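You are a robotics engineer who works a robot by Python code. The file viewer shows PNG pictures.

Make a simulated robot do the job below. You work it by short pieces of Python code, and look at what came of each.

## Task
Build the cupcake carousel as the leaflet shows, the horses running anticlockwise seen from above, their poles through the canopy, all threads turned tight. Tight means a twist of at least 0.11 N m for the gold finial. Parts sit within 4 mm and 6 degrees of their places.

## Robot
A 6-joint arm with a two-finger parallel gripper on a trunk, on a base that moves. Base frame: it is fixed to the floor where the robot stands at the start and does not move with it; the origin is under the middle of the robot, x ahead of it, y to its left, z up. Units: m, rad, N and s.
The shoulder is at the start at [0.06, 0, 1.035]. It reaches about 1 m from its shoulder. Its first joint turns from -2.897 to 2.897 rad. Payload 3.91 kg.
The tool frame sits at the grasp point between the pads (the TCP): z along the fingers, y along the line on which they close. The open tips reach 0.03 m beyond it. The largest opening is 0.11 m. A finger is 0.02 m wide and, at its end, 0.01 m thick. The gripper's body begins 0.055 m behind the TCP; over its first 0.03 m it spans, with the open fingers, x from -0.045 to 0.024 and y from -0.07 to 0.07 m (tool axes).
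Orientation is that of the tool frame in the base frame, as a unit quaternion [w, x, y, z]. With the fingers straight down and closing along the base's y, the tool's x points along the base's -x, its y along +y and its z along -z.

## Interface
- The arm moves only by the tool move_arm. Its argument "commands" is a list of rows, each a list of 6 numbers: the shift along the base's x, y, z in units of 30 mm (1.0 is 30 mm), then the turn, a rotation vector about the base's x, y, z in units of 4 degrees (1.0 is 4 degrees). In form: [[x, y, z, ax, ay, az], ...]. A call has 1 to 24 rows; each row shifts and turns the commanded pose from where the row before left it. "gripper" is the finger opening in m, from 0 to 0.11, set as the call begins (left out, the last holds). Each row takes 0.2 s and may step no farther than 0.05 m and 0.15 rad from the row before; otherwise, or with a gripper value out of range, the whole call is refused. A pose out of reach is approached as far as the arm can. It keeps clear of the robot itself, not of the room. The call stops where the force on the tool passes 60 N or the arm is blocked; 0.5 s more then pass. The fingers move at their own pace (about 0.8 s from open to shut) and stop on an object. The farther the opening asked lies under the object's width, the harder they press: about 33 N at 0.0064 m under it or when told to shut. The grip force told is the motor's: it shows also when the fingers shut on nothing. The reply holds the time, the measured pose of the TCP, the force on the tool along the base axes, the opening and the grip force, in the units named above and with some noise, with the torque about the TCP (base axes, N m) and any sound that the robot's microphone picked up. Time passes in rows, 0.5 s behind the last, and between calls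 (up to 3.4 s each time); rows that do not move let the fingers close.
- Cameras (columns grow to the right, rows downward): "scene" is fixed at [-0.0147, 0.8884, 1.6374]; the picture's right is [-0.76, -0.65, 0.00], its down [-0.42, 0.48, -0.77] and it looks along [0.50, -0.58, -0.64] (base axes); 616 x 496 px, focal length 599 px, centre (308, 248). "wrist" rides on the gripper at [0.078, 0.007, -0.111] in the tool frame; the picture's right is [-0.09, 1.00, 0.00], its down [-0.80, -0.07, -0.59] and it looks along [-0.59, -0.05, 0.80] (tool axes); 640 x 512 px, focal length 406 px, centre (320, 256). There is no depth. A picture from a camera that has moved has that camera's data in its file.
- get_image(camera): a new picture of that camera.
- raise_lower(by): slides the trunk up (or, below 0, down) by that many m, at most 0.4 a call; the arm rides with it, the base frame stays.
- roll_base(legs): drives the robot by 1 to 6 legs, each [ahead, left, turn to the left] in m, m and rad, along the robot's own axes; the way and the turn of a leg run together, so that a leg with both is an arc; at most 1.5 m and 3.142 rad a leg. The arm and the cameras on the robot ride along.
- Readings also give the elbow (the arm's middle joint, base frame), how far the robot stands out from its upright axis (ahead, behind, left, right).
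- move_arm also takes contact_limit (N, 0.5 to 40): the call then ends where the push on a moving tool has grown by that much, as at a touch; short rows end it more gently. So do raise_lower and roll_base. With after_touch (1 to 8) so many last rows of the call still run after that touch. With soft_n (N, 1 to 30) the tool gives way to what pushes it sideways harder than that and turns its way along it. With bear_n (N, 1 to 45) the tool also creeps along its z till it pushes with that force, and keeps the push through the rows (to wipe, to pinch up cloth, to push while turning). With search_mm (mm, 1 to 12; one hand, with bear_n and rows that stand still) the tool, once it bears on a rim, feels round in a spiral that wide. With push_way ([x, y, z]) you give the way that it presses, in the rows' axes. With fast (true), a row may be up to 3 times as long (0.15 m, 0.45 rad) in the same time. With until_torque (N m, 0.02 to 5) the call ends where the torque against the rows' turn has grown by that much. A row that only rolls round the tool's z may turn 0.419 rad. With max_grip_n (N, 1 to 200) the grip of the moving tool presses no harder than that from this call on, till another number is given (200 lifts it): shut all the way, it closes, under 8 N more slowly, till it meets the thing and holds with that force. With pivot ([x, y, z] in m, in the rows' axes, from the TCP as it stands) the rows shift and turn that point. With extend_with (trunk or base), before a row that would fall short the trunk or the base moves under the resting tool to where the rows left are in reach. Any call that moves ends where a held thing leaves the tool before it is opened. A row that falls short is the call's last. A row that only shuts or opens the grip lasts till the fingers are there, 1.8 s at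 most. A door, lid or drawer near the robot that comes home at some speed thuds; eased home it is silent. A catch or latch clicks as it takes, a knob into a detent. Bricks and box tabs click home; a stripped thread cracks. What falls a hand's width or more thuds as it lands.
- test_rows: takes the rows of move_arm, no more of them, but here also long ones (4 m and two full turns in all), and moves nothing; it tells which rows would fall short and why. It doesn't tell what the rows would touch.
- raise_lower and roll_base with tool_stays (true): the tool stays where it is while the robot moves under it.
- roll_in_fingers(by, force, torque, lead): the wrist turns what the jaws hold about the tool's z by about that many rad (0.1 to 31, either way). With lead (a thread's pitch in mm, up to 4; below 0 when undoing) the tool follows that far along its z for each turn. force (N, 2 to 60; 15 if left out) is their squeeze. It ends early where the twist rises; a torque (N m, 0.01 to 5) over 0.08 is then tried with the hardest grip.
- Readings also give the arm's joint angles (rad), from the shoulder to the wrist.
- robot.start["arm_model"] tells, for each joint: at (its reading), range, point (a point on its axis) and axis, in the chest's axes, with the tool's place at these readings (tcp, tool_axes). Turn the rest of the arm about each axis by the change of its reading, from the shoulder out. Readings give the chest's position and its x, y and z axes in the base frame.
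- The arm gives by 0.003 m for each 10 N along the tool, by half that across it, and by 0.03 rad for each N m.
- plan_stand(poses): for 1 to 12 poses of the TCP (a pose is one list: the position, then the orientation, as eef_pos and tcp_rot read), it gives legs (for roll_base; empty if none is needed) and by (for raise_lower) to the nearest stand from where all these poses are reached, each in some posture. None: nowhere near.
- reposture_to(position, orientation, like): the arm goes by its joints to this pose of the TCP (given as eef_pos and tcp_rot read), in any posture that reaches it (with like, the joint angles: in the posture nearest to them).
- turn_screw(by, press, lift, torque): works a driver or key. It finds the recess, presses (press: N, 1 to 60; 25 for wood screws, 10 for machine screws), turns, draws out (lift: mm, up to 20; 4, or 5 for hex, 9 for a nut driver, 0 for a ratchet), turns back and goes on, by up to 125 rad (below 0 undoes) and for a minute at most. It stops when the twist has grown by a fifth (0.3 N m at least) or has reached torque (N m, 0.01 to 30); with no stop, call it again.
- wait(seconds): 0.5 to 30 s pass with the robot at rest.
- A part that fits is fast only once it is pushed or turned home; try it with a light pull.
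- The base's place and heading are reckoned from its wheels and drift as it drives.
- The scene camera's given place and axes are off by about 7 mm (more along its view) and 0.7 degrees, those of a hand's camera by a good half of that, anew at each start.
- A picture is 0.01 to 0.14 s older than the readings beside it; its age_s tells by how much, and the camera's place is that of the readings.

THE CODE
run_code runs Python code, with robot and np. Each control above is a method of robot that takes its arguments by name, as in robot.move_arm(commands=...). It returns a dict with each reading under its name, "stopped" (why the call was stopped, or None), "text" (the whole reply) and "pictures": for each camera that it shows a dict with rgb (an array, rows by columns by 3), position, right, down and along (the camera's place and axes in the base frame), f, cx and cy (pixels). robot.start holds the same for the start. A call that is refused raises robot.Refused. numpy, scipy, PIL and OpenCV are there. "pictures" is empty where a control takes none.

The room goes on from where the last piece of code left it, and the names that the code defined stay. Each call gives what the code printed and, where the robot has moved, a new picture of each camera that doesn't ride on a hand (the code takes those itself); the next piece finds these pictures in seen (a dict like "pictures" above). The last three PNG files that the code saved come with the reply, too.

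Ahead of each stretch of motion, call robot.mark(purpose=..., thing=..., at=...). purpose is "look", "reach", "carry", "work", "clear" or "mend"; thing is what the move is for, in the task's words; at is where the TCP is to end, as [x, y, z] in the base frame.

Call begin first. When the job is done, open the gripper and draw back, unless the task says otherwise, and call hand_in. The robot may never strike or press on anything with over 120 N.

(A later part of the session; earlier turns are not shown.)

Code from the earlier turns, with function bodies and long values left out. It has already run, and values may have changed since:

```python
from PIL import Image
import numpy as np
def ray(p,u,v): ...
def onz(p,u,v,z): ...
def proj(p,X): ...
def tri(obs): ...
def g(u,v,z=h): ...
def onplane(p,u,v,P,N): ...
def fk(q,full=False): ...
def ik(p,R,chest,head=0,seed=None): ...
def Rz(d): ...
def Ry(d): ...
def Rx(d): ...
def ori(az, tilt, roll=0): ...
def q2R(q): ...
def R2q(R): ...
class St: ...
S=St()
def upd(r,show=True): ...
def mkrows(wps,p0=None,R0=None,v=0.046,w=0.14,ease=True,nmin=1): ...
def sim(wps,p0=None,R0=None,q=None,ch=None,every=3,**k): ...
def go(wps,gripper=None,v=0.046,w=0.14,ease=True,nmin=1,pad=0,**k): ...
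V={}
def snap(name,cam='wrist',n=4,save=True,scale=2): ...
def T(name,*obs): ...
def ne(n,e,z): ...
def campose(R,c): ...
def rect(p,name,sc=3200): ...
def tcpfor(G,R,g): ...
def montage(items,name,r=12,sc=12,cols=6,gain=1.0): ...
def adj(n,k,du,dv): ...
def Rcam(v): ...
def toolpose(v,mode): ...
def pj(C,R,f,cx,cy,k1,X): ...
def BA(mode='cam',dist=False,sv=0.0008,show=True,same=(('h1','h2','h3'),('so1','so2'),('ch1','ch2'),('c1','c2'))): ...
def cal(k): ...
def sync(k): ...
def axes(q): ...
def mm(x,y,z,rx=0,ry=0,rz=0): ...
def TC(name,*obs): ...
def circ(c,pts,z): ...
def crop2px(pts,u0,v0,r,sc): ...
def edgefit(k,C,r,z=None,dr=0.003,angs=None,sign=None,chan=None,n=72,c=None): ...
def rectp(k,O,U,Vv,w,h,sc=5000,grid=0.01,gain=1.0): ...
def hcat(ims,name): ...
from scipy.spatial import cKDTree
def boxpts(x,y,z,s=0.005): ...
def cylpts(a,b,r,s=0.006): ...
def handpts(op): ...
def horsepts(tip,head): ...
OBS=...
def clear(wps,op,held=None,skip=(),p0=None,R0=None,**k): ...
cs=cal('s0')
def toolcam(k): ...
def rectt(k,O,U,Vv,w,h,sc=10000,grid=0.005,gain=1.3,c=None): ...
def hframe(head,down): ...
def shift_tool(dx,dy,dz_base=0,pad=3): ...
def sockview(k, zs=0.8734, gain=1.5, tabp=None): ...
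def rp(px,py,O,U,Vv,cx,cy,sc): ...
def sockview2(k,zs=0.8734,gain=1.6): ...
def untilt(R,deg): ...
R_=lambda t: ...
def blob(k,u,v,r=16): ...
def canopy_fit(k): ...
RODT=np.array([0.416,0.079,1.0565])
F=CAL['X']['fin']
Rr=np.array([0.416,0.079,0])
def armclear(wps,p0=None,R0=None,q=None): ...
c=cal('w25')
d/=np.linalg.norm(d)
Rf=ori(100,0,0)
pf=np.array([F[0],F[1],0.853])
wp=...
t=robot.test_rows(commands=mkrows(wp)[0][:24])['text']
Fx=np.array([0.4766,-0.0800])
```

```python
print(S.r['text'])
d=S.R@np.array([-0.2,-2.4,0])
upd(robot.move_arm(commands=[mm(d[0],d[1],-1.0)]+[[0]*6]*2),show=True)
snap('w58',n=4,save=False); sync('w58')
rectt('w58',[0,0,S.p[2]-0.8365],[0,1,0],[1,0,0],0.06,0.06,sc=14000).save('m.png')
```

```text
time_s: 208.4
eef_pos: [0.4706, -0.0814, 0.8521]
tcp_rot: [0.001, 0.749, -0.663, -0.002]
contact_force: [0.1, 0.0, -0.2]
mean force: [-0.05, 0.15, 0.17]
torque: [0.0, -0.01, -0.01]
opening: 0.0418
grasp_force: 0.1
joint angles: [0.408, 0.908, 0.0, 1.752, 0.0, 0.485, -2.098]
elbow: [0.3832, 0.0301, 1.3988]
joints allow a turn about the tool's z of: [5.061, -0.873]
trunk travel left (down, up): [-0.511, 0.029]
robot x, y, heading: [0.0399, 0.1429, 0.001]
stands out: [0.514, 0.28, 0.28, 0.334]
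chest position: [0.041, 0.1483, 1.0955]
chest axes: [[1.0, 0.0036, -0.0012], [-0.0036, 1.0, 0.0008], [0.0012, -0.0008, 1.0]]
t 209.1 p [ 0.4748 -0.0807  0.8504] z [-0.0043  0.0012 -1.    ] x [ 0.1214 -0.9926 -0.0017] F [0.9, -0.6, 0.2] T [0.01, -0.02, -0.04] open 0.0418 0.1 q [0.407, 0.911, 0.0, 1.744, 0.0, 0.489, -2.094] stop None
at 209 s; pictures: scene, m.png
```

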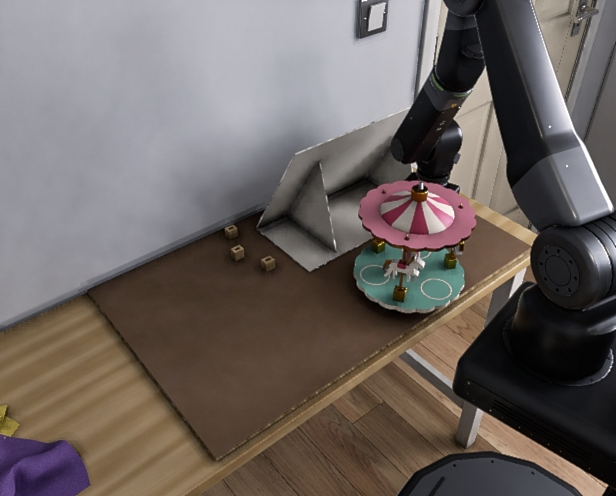

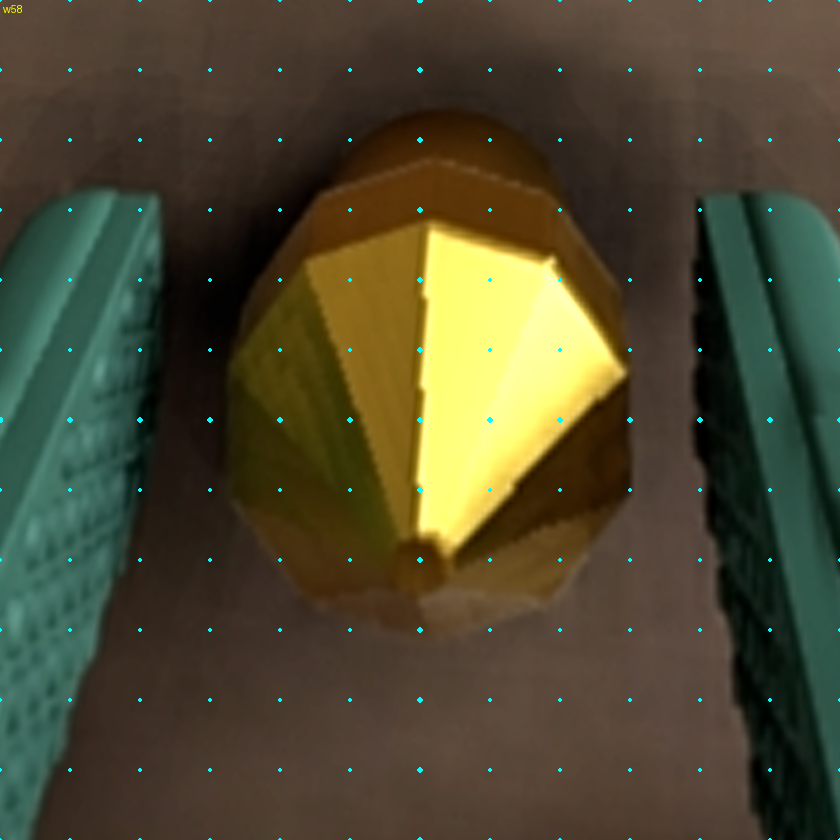

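```python
r=upd(robot.move_arm(commands=[[0]*6]*4,gripper=0.0))
snap('w59',n=4,save=False); sync('w59'); c59=cal('w59')
zF=S.p[2]-0.8097; zR=S.p[2]-0.8375; print(zF, S.R.T@np.array([0,0,1.]))
bF=np.array([0,0,zF]); upF=S.R.T@np.array([0,0,1.])
Rt=ori(90,0,0)
held=cylpts([0,0,0],[0,0,zF],0.014,0.004)
wp=[(S.p+[0.002,-0.008,0.06],S.R),([0.477,-0.095,1.02],S.R),([0.465,-0.055,1.115],Rz(-3)@S.R),([0.43,0.035,1.128],Rt),(tcpfor(RODT+[0,-0.012,0.018],Rt,bF),Rt)]
clear(wp,0.028,held); armclear(wp)
t=robot.test_rows(commands=mkrows(wp,v=0.04)[0])['text']; print(t)
im1=rectt('w59',[0,0,zR],[0,1,0],[1,0,0],0.06,0.06,sc=14000)
if t.startswith('every'):
    robot.mark(purpose='carry',thing='gold finial',at=tcpfor(RODT,Rt,bF).tolist())
    go(wp,v=0.04,pad=5)
    snap('w60',n=6); sync('w60'); c60=cal('w60'); B=S.p+S.R@bF; print('bottom',B,(B-RODT)*1000,S.R@upF,proj(c60,RODT))
    hcat([im1,rectt('w60',[0,0,zR],[0,1,0],[1,0,0],0.06,0.06,sc=14000)],'m.png')
    snap('s60','scene',n=8,save=False); montage([('s60',*proj(cs,B)[0])],'m2.png',r=30,sc=14,cols=1,gain=1.2)
```

```text
t 210.5 p [ 0.4748 -0.0808  0.8517] z [-0.0058  0.0025 -1.    ] x [ 0.1214 -0.9926 -0.0032] F [0.2, -0.5, 2.2] T [-0.03, -0.05, 0.0] open 0.0281 33.0 q [0.405, 0.911, 0.0, 1.742, 0.0, 0.492, -2.094] stop None
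0.041618857809488374 [-0.003  0.002 -1.   ]
{'leaf': (34, [0.478, -0.093, 0.968]), 'rod': (31, [0.416, 0.067, 1.116]), 'rod/held': (18, [0.416, 0.067, 1.116]), 'hB': (56, [0.476, -0.08, 0.851]), 'hA': (29, [0.476, -0.08, 0.851]), 'canopy': (15, [0.477, -0.082, 0.866]), 'canopy/held': (34, [0.416, 0.067, 1.116]), 'deck': (41, [0.476, -0.08, 0.851]), 'deck/held': (42, [0.476, -0.08, 0.851]), 'gus': (55, [0.478, -0.084, 0.88])}
arm {'leaf': (44, [0.477, -0.083, 0.871]), 'hB': (45, [0.476, -0.08, 0.851]), 'canopy': (23, [0.476, -0.08, 0.851])}
every row is in reach
t 214.7 p [0.4165 0.0668 1.117 ] z [ 0.      0.0028 -1.    ] x [-0.0028 -1.     -0.0028] F [0.3, -0.8, -0.8] T [-0.01, -0.01, 0.01] open 0.0281 33.1 q [0.058, 0.162, 0.0, 1.873, 0.002, 1.107, -1.623] stop None
   err mm [ 0.5 -0.2  0.9] deg [ 0.16 -0.   -0.16]
bottom [0.4184 0.0664 1.0756] [  2.3562 -12.5977  19.124 ] [-0.0055  0.0028  1.    ] [[324.913  187.4538]]
at 215 s; pictures: scene, w60.png, m.png, m2.png
```

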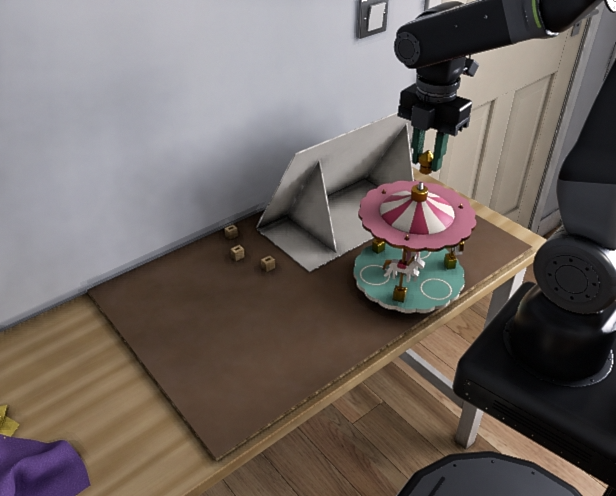

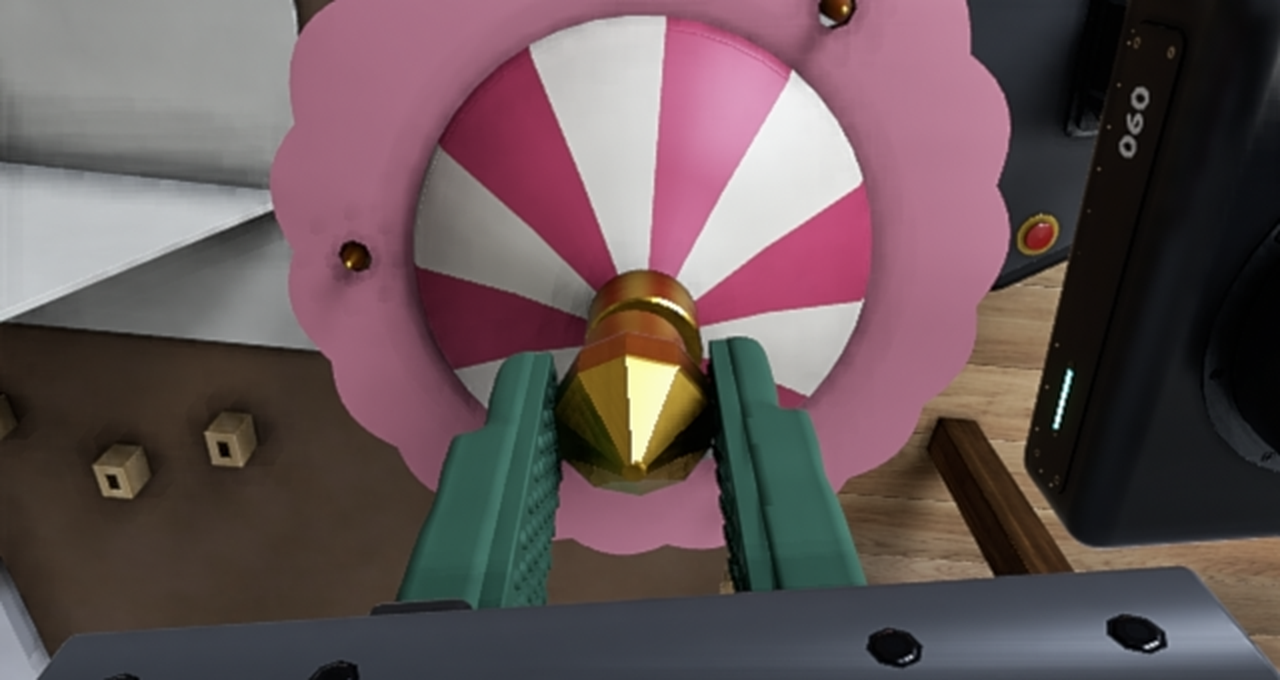

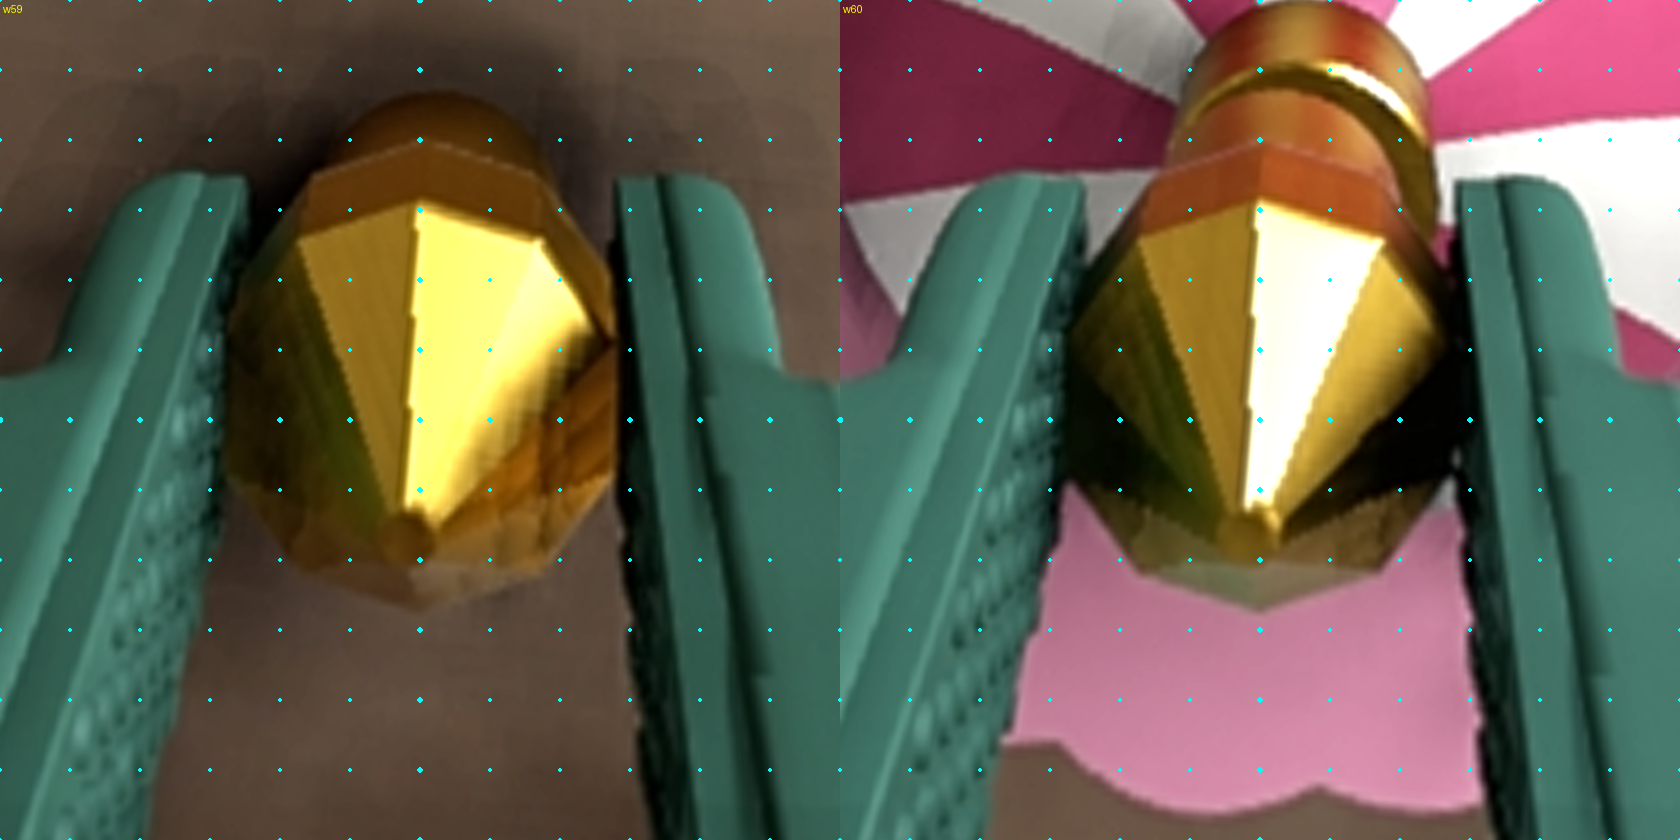

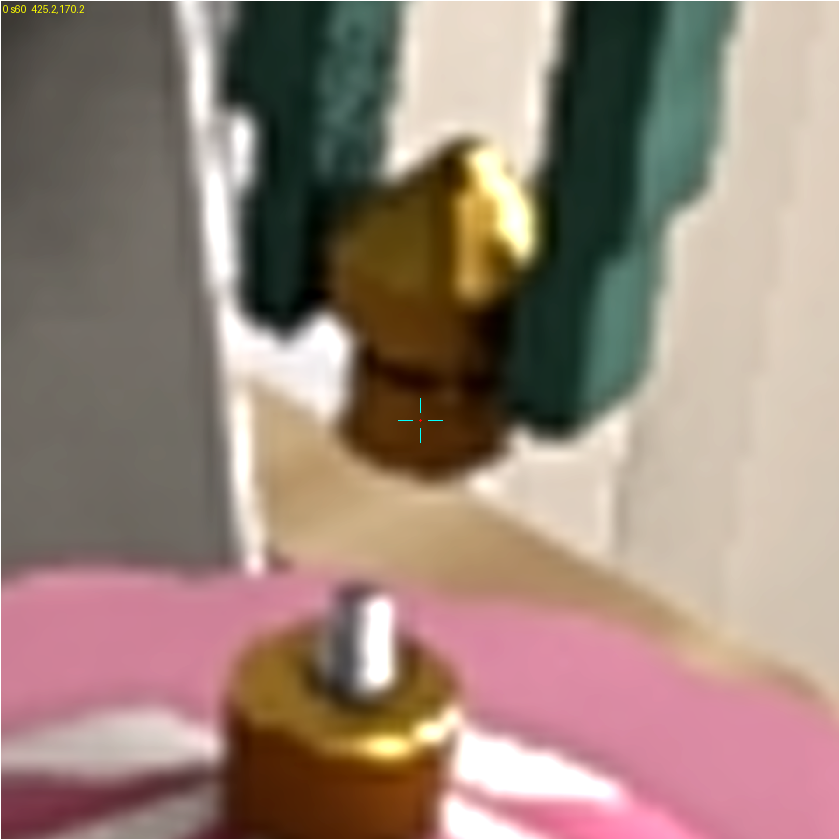

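```python
bF=np.array([-0.0003,0,0.0428])
for k,an in (('w55',np.linspace(60,280,60)),('w60',np.linspace(160,380,60))):
    print(k,'dome',edgefit(k,[0.416,0.079,0.9905],0.0595,dr=0.004,angs=an,chan=[0,1,0]))
    print(k,'knob foot',edgefit(k,[0.416,0.079,1.025],0.015,dr=0.003,angs=np.linspace(an.mean()-70,an.mean()+70,40),chan=[0,0,1],sign=1))
print(onz(cal('w55'),316.2,234.3,1.0565))
hcat([rectp(k,[0.416,0.079,z],[1,0,0],[0,1,0],0.06,0.06,sc=12000,grid=0.005) for k,z in (('w60',1.0415),('w55',1.0415))],'m.png')
print(S.p+S.R@bF, V['w60']['tp'])
```

```text
w55 dome (array([0.4159, 0.0792, 0.9905]), np.float64(0.06157092466198135), 0.6371727538906704, 51)
w55 knob foot (array([0.4151, 0.0789, 1.025 ]), np.float64(0.014852346050751261), 0.04624324701779127, 39)
w60 dome (array([0.4168, 0.077 , 0.9905]), np.float64(0.058641099318200975), 2.5635884770640462, 60)
w60 knob foot (array([0.4176, 0.08  , 1.025 ]), np.float64(0.014887317257210679), 0.044857617879008084, 40)
[0.4148 0.0788 1.0565]
[0.4184 0.0667 1.0744] [0.4165 0.0668 1.117 ]
at 215 s; pictures: m.png
```

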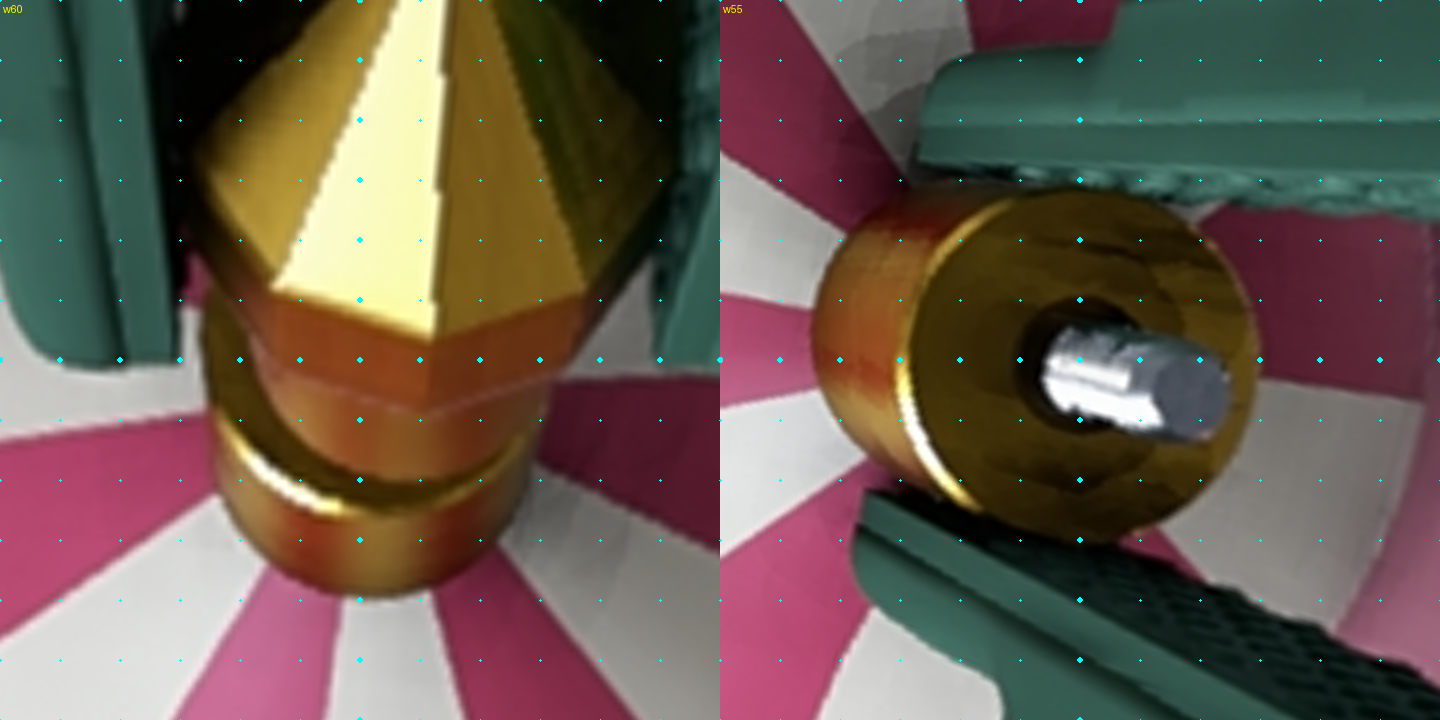

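```python
B=S.p+S.R@bF; d=np.array([0.4177,0.081,1.0565+0.003])-B
go([(S.p+d*[1,1,0.6],None),(S.p+d,None)],v=0.008,pad=4)
snap('w61',n=6,save=False); sync('w61'); B=S.p+S.R@bF; print(B,S.R@upF)
print('knob foot',edgefit('w61',[0.417,0.080,1.0225],0.015,dr=0.003,angs=np.linspace(200,340,40),chan=[0,0,1],sign=1))
print('knob foot60',edgefit('w60',[0.417,0.080,1.0225],0.015,dr=0.003,angs=np.linspace(200,340,40),chan=[0,0,1],sign=1))
snap('s61','scene',n=8,save=False)
im=rectp('w61',[B[0],B[1],1.0415],[1,0,0],[0,1,0],0.06,0.06,sc=14000,grid=0.005)
montage([('s61',421.2,183)],'m2.png',r=30,sc=14,cols=1,gain=1.4); hcat([im,Image.open('m2.png')],'m.png')
```

```text
t 216.6 p [0.4138 0.082  1.1024] z [ 0.      0.0028 -1.    ] x [-0.0028 -1.     -0.0028] F [-0.1, 0.1, -0.5] T [-0.03, 0.0, 0.0] open 0.0281 32.4 q [0.01, 0.173, 0.0, 1.913, 0.002, 1.056, -1.576] stop None
   err mm [-3.7  1.3  0.1] deg [0.15 0.2  0.07]
[0.4156 0.081  1.0603] [-0.0028  0.0014  1.    ]
knob foot (array([0.4174, 0.0805, 1.0225]), np.float64(0.015140070229785885), 0.03486518483403027, 40)
knob foot60 (array([0.4177, 0.0811, 1.0225]), np.float64(0.015079938556771743), 0.031445565516601166, 40)
at 217 s; pictures: scene, m2.png, m.png
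```

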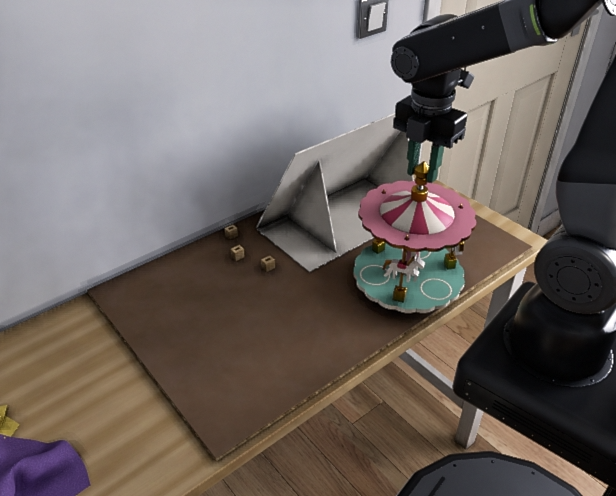

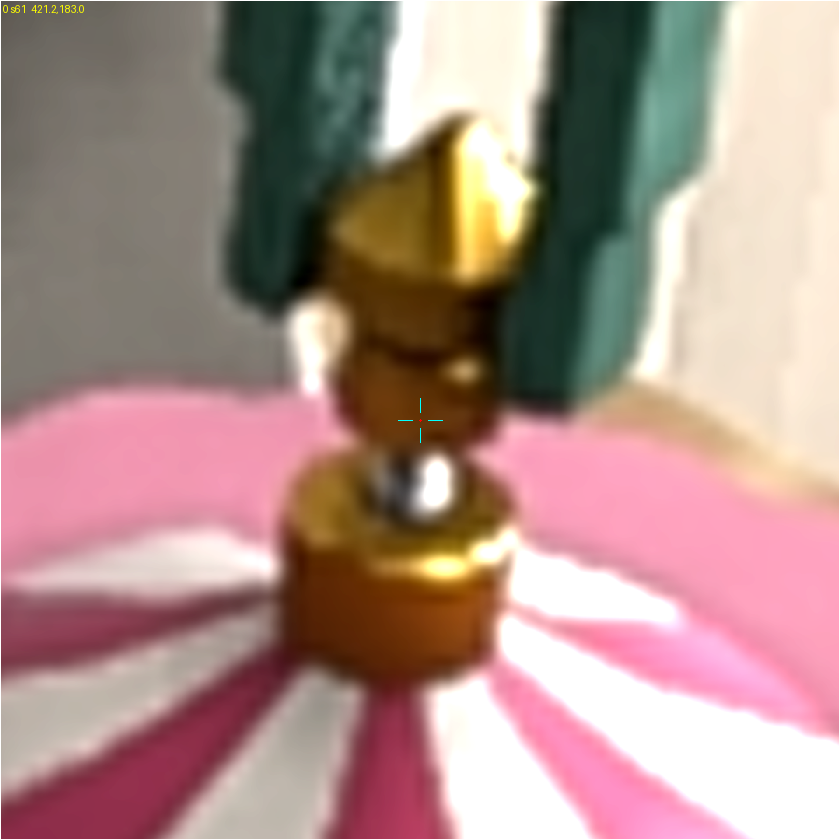

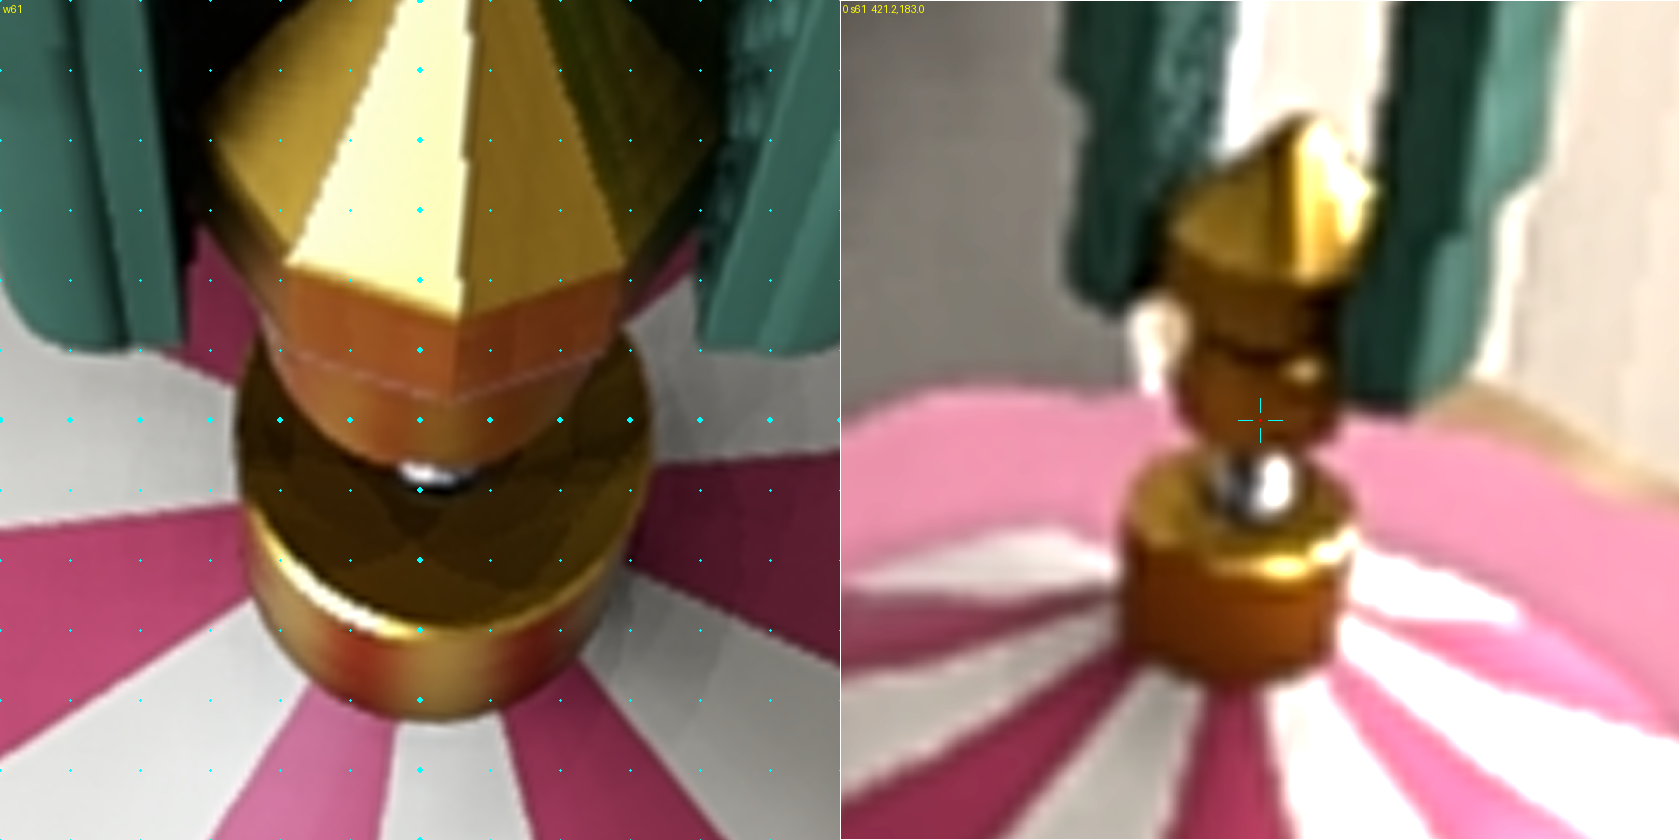

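```python
rows=[mm(1.1,-0.5,-0.7),mm(0,0,-1)]+[mm(0,0,-1.2)]*9
r=upd(robot.move_arm(commands=rows,contact_limit=3)); print(r['text'])
snap('w62',n=6,save=False); sync('w62'); B=S.p+S.R@bF; print(B,S.R@upF)
print('knob foot',edgefit('w62',[0.417,0.080,1.0225],0.015,dr=0.003,angs=np.linspace(200,340,40),chan=[0,0,1],sign=1))
snap('s62','scene',n=8,save=False)
im=rectp('w62',[B[0],B[1],1.0415],[1,0,0],[0,1,0],0.06,0.06,sc=14000,grid=0.005)
montage([('s62',421.2,183)],'m.png',r=30,sc=14,cols=1,gain=1.4); hcat([im,Image.open('m.png').copy()],'m.png')
```

```text
t 218.9 p [0.415  0.0802 1.0942] z [ 0.0014  0.0014 -1.    ] x [-0.0014 -1.     -0.0014] F [0.5, -2.4, -1.8] T [0.0, -0.02, 0.02] open 0.0281 32.6 q [0.014, 0.19, 0.0, 1.922, 0.002, 1.03, -1.58] stop stopped in row 9: the force on the tool changed by as much as was asked; the commanded pose now lies on the row's line, as far along as the tool got
time_s: 218.9
eef_pos: [0.415, 0.0802, 1.0942]
tcp_rot: [0.001, -0.707, 0.708, 0.0]
contact_force: [0.5, -2.4, -1.8]
torque: [0.0, -0.02, 0.02]
opening: 0.0281
grasp_force: 32.6
joint angles: [0.014, 0.19, 0.0, 1.922, 0.002, 1.03, -1.58]
elbow: [0.1323, 0.1479, 1.5252]
joints allow a turn about the tool's z of: [4.538, -1.396]
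trunk travel left (down, up): [-0.511, 0.029]
robot x, y, heading: [0.04, 0.1429, 0.001]
stands out: [0.43, 0.28, 0.28, 0.28]
chest position: [0.0408, 0.1489, 1.095]
chest axes: [[1.0, 0.0035, -0.0005], [-0.0035, 1.0, 0.0004], [0.0005, -0.0004, 1.0]]
stopped in row 9: the force on the tool changed by as much as was asked; the commanded pose now lies on the row's line, as far along as the tool got
[0.4164 0.0787 1.0517] [-0.0024  0.0024  1.    ]
knob foot (array([0.4168, 0.0799, 1.0225]), np.float64(0.015163102952617583), 0.03457213767966028, 40)
at 219 s; pictures: scene, m.png
```

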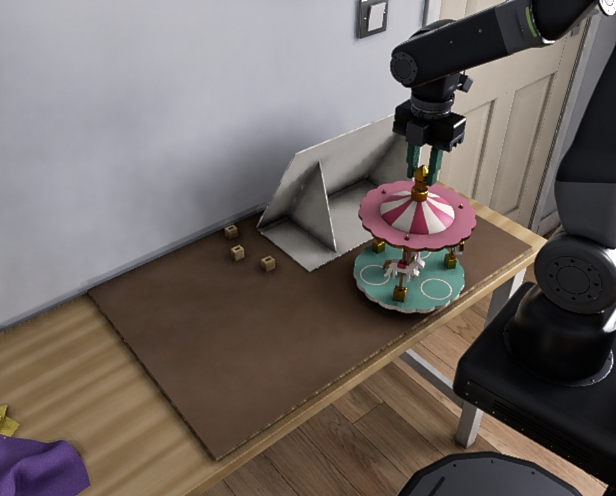

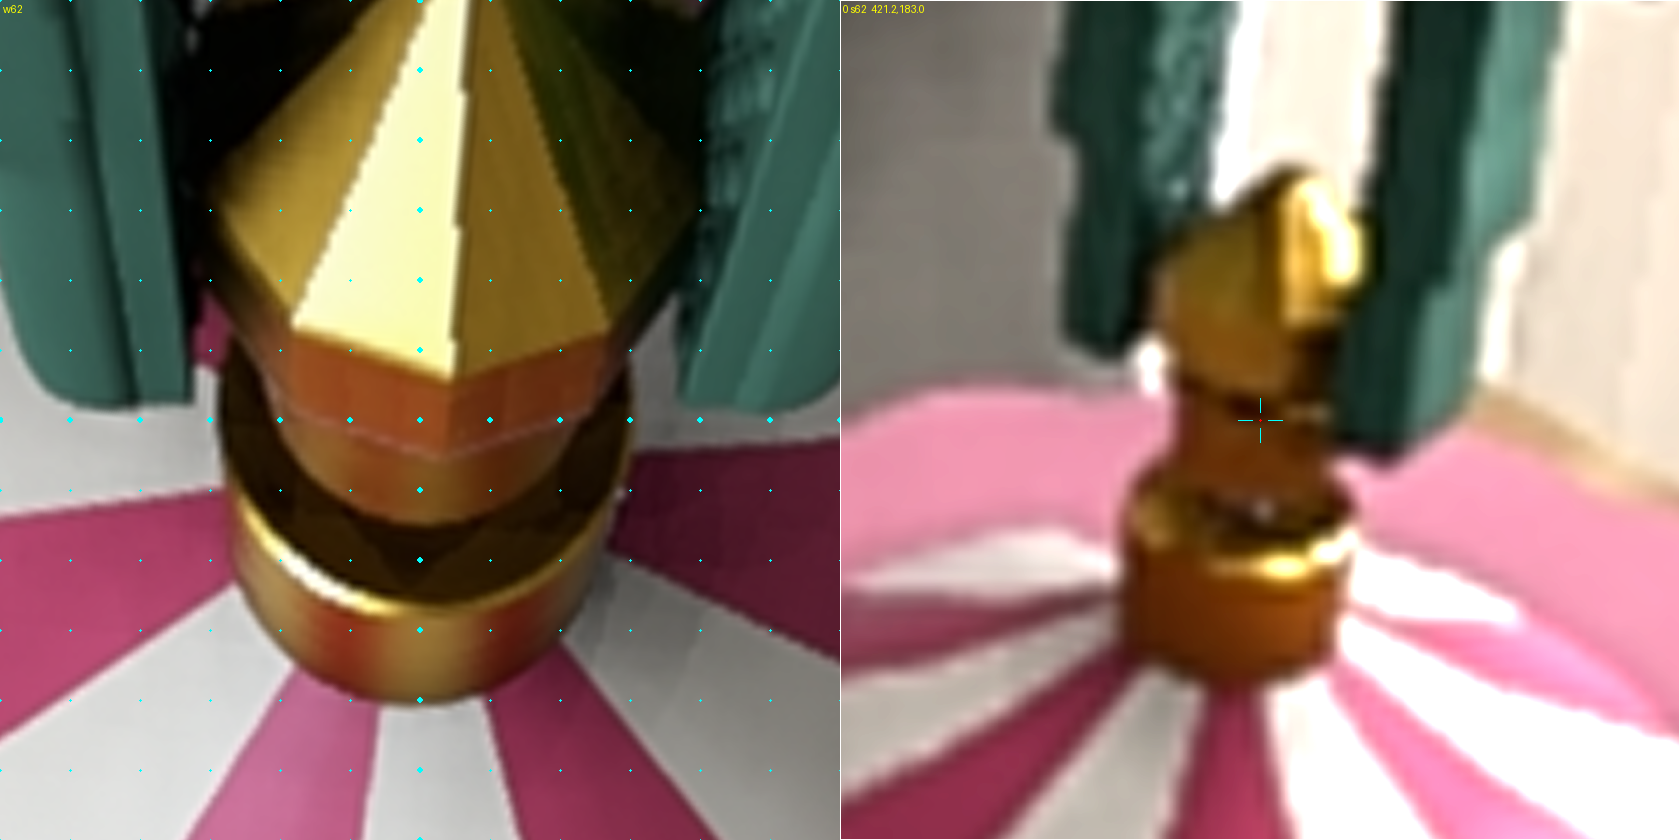

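```python
robot.mark(purpose='work',thing='gold finial',at=[0.415,0.080,1.085])
def rollrows(total,step=0.36):
    n=int(np.ceil(abs(total)/step)); zt=S.R[:,2]; return [[0,0,0,*(np.degrees(zt*total/n)/4)] for i in range(n)]
z0=V['w62']['tp'][2]
rows=[mm(0,-0.3,0)]+[[0]*6]*3+rollrows(4.2,0.3)+[[0]*6]*2
r=upd(robot.move_arm(commands=rows,bear_n=4,until_torque=0.1)); print(r['text']); print('dz mm',(S.p[2]-z0)*1000)
snap('w63',n=4); sync('w63'); B=S.p+S.R@bF; print(B,S.R@upF)
snap('s63','scene',n=8,save=False); montage([('s62',421.2,183),('s63',421.2,183)],'m.png',r=30,sc=14,cols=2,gain=1.4)
```

```text
t 223.4 p [0.4142 0.0802 1.092 ] z [ 0.0005 -0.0019 -1.    ] x [ 0.8731  0.4876 -0.0005] F [-2.3, -5.9, 3.5] T [-0.04, 0.01, 0.01] open 0.0281 32.7 q [0.012, 0.192, 0.0, 1.925, -0.005, 1.025, 2.627] stop None
time_s: 223.4
eef_pos: [0.4142, 0.0802, 1.092]
tcp_rot: [0.001, 0.968, 0.252, 0.0]
contact_force: [-2.3, -5.9, 3.5]
mean force: [-2.77, -5.44, 2.91]
torque: [-0.04, 0.01, 0.01]
opening: 0.0281
grasp_force: 32.7
joint angles: [0.012, 0.192, 0.0, 1.925, -0.005, 1.025, 2.627]
elbow: [0.1337, 0.1482, 1.5263]
joints allow a turn about the tool's z of: [0.349, -5.585]
trunk travel left (down, up): [-0.511, 0.029]
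robot x, y, heading: [0.0399, 0.1429, 0.001]
stands out: [0.471, 0.28, 0.28, 0.28]
chest position: [0.0397, 0.1474, 1.0948]
chest axes: [[1.0, 0.0035, 0.0002], [-0.0035, 1.0, 0.0007], [-0.0002, -0.0007, 1.0]]
dz mm -2.1999999999999797
[0.4145 0.0785 1.0512] [ 0.0002 -0.0031  1.    ]
at 223 s; pictures: scene, w63.png, m.png
```

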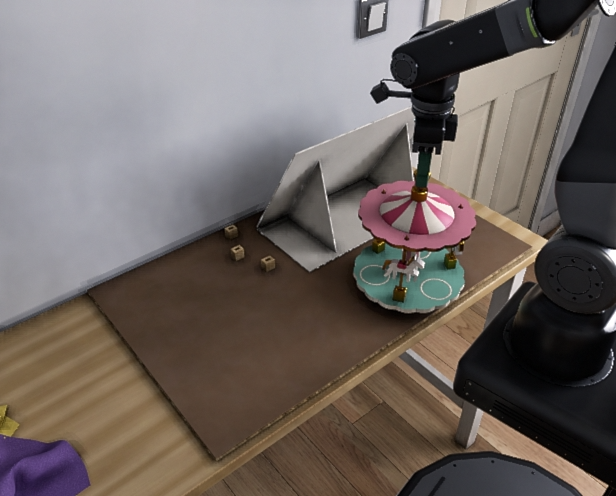

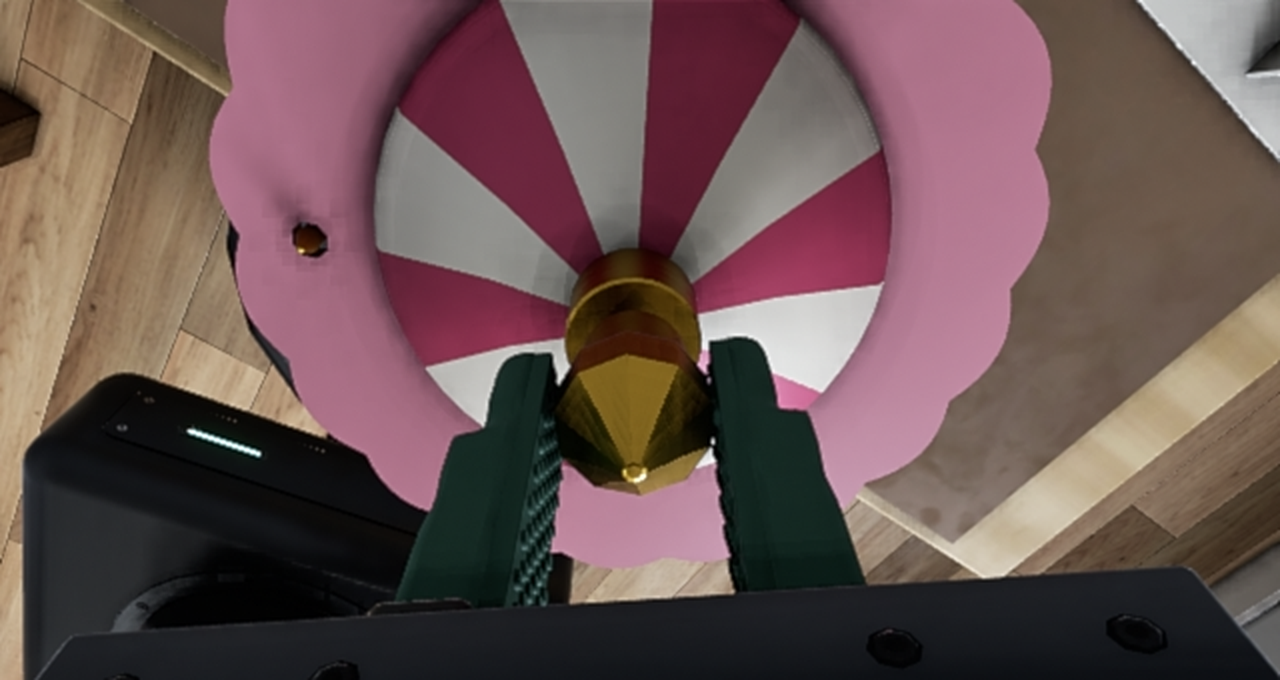

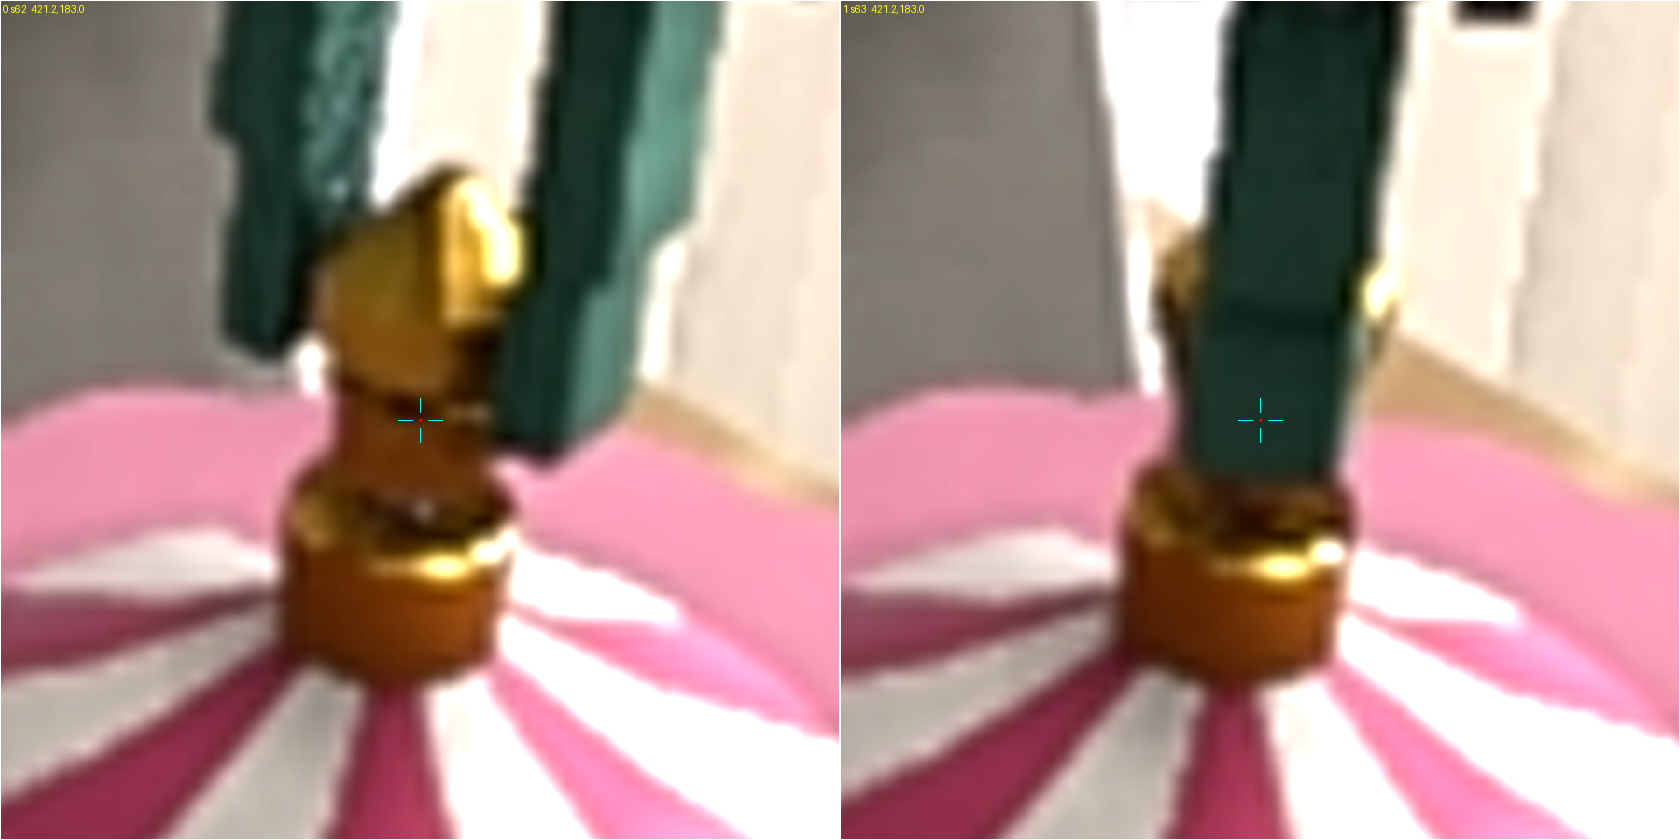

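```python
r=upd(robot.move_arm(commands=[mm(-0.4,-0.8,0.3)]+[[0]*6]*4)); print(r['mean force'] if 'mean force' in r else r['text'])
z1=S.p[2]
r=upd(robot.roll_in_fingers(by=19,force=15,torque=0.15,lead=1.25)); print(r['text']); print('dz mm',(S.p[2]-z1)*1000)
snap('w64',n=4); sync('w64')
snap('s64','scene',n=8,save=False); montage([('s62',421.2,183),('s64',421.2,183)],'m.png',r=30,sc=14,cols=2,gain=1.4)
```

```text
t 224.4 p [0.4142 0.0801 1.092 ] z [-0.0014 -0.0024 -1.    ] x [ 0.8731  0.4876 -0.0024] F [-1.2, -4.4, 2.5] T [-0.03, 0.02, 0.0] open 0.0281 32.4 q [0.012, 0.192, 0.0, 1.925, -0.005, 1.025, 2.627] stop None
[-1.07, -4.61, 3.07]
t 291.8 p [0.4157 0.0797 1.0879] z [-0.017   0.0018 -0.9999] x [ 0.8739  0.4859 -0.014 ] F [-0.7, 0.0, 0.6] T [-0.02, -0.03, -0.01] open 0.045 0.0 q [0.016, 0.209, 0.0, 1.922, 0.0, 1.028, 2.621] stop None
time_s: 291.8
eef_pos: [0.4157, 0.0797, 1.0879]
tcp_rot: [-0.003, 0.968, 0.251, -0.008]
contact_force: [-0.7, 0.0, 0.6]
mean force: [0.18, -0.67, -1.26]
torque: [-0.02, -0.03, -0.01]
opening: 0.045
grasp_force: 0.0
joint angles: [0.016, 0.209, 0.0, 1.922, 0.0, 1.028, 2.621]
elbow: [0.1425, 0.1464, 1.5258]
trunk travel left (down, up): [-0.511, 0.029]
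robot x, y, heading: [0.0399, 0.1429, 0.001]
stands out: [0.475, 0.28, 0.28, 0.28]
chest position: [0.0402, 0.1483, 1.0968]
chest axes: [[1.0, 0.0036, -0.0003], [-0.0036, 1.0, 0.0001], [0.0003, -0.0001, 1.0]]
fingers rolled: 18.85
strokes: 7
dz mm -4.0999999999999925
at 292 s; pictures: scene, w64.png, m.png
```

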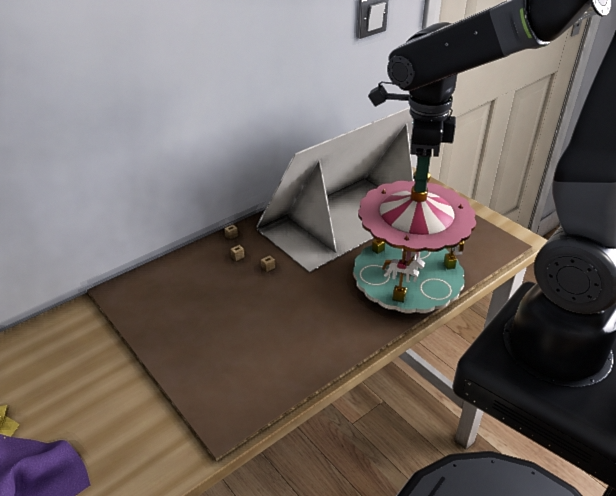

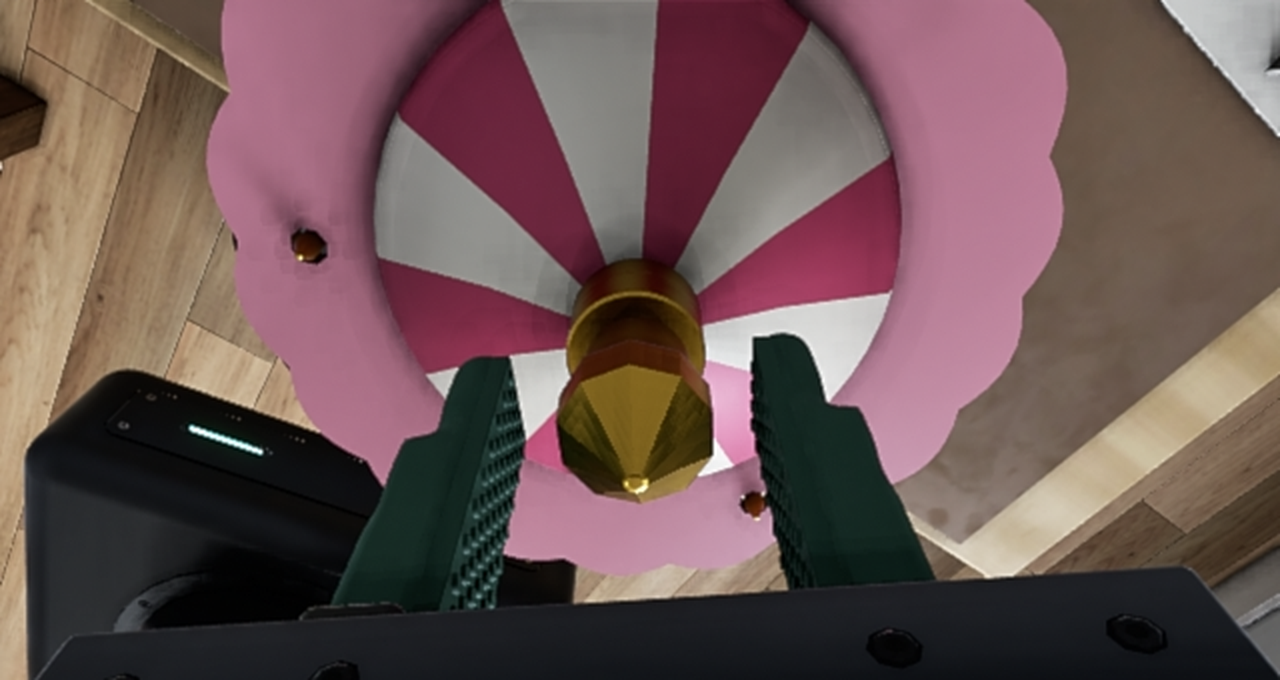

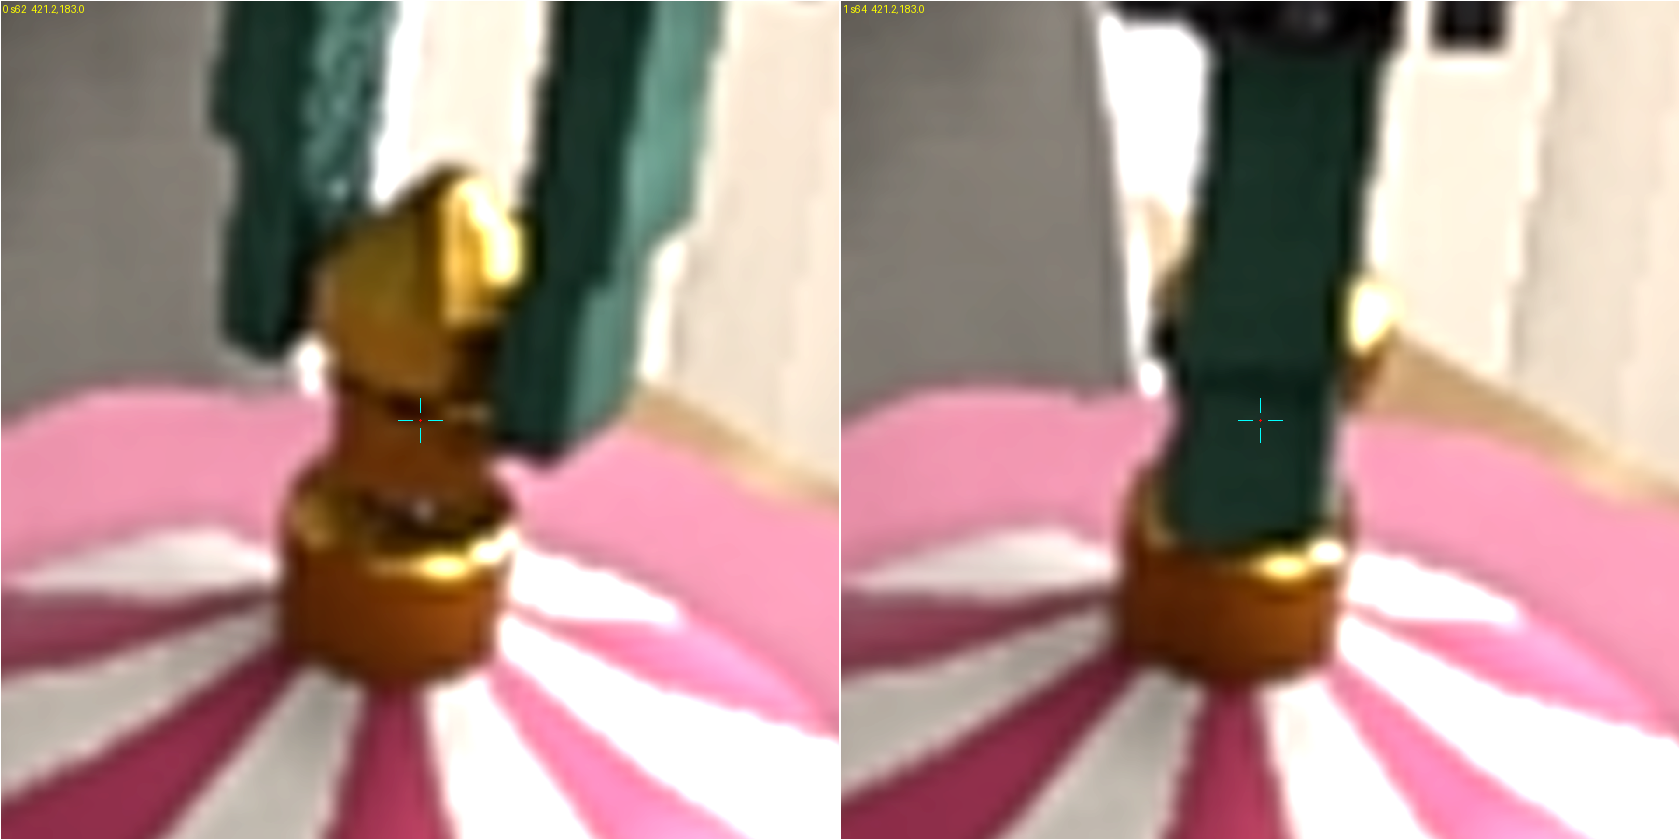

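```python
def finz(k,tipuv,an):
    c=cal(k); K,rk,e,n=edgefit(k,[0.416,0.0795,1.0225],0.015,dr=0.004,angs=np.linspace(an-70,an+70,40),chan=[0,0,1],sign=1)
    d=K-c['position']; d[2]=0; d/=np.linalg.norm(d); P=onplane(c,*tipuv,K,d); print(k,'knob',K,round(rk,4),round(e,2),'tip',P)
    return rectp(k,[K[0],K[1],1.06],np.cross(d,[0,0,1.]),[0,0,1],0.05,0.13,sc=8000,grid=0.005,gain=1.8)
hcat([finz('w62',(316.8,235.5),270),finz('w63',(317,236.5),29),finz('w64',(318,242),29)],'m.png')
montage([('w62',317,200),('w63',317,200),('w64',317,200)],'m2.png',r=75,sc=4,cols=3,gain=1.8)
```

```text
w62 knob [0.4168 0.0798 1.0225] 0.0151 0.04 tip [0.4167 0.0798 1.0903]
w63 knob [0.4138 0.0786 1.0225] 0.0151 0.07 tip [0.4139 0.0784 1.0913]
w64 knob [0.4159 0.0798 1.0225] 0.015 0.06 tip [0.4161 0.0794 1.0874]
at 292 s; pictures: m.png, m2.png
```

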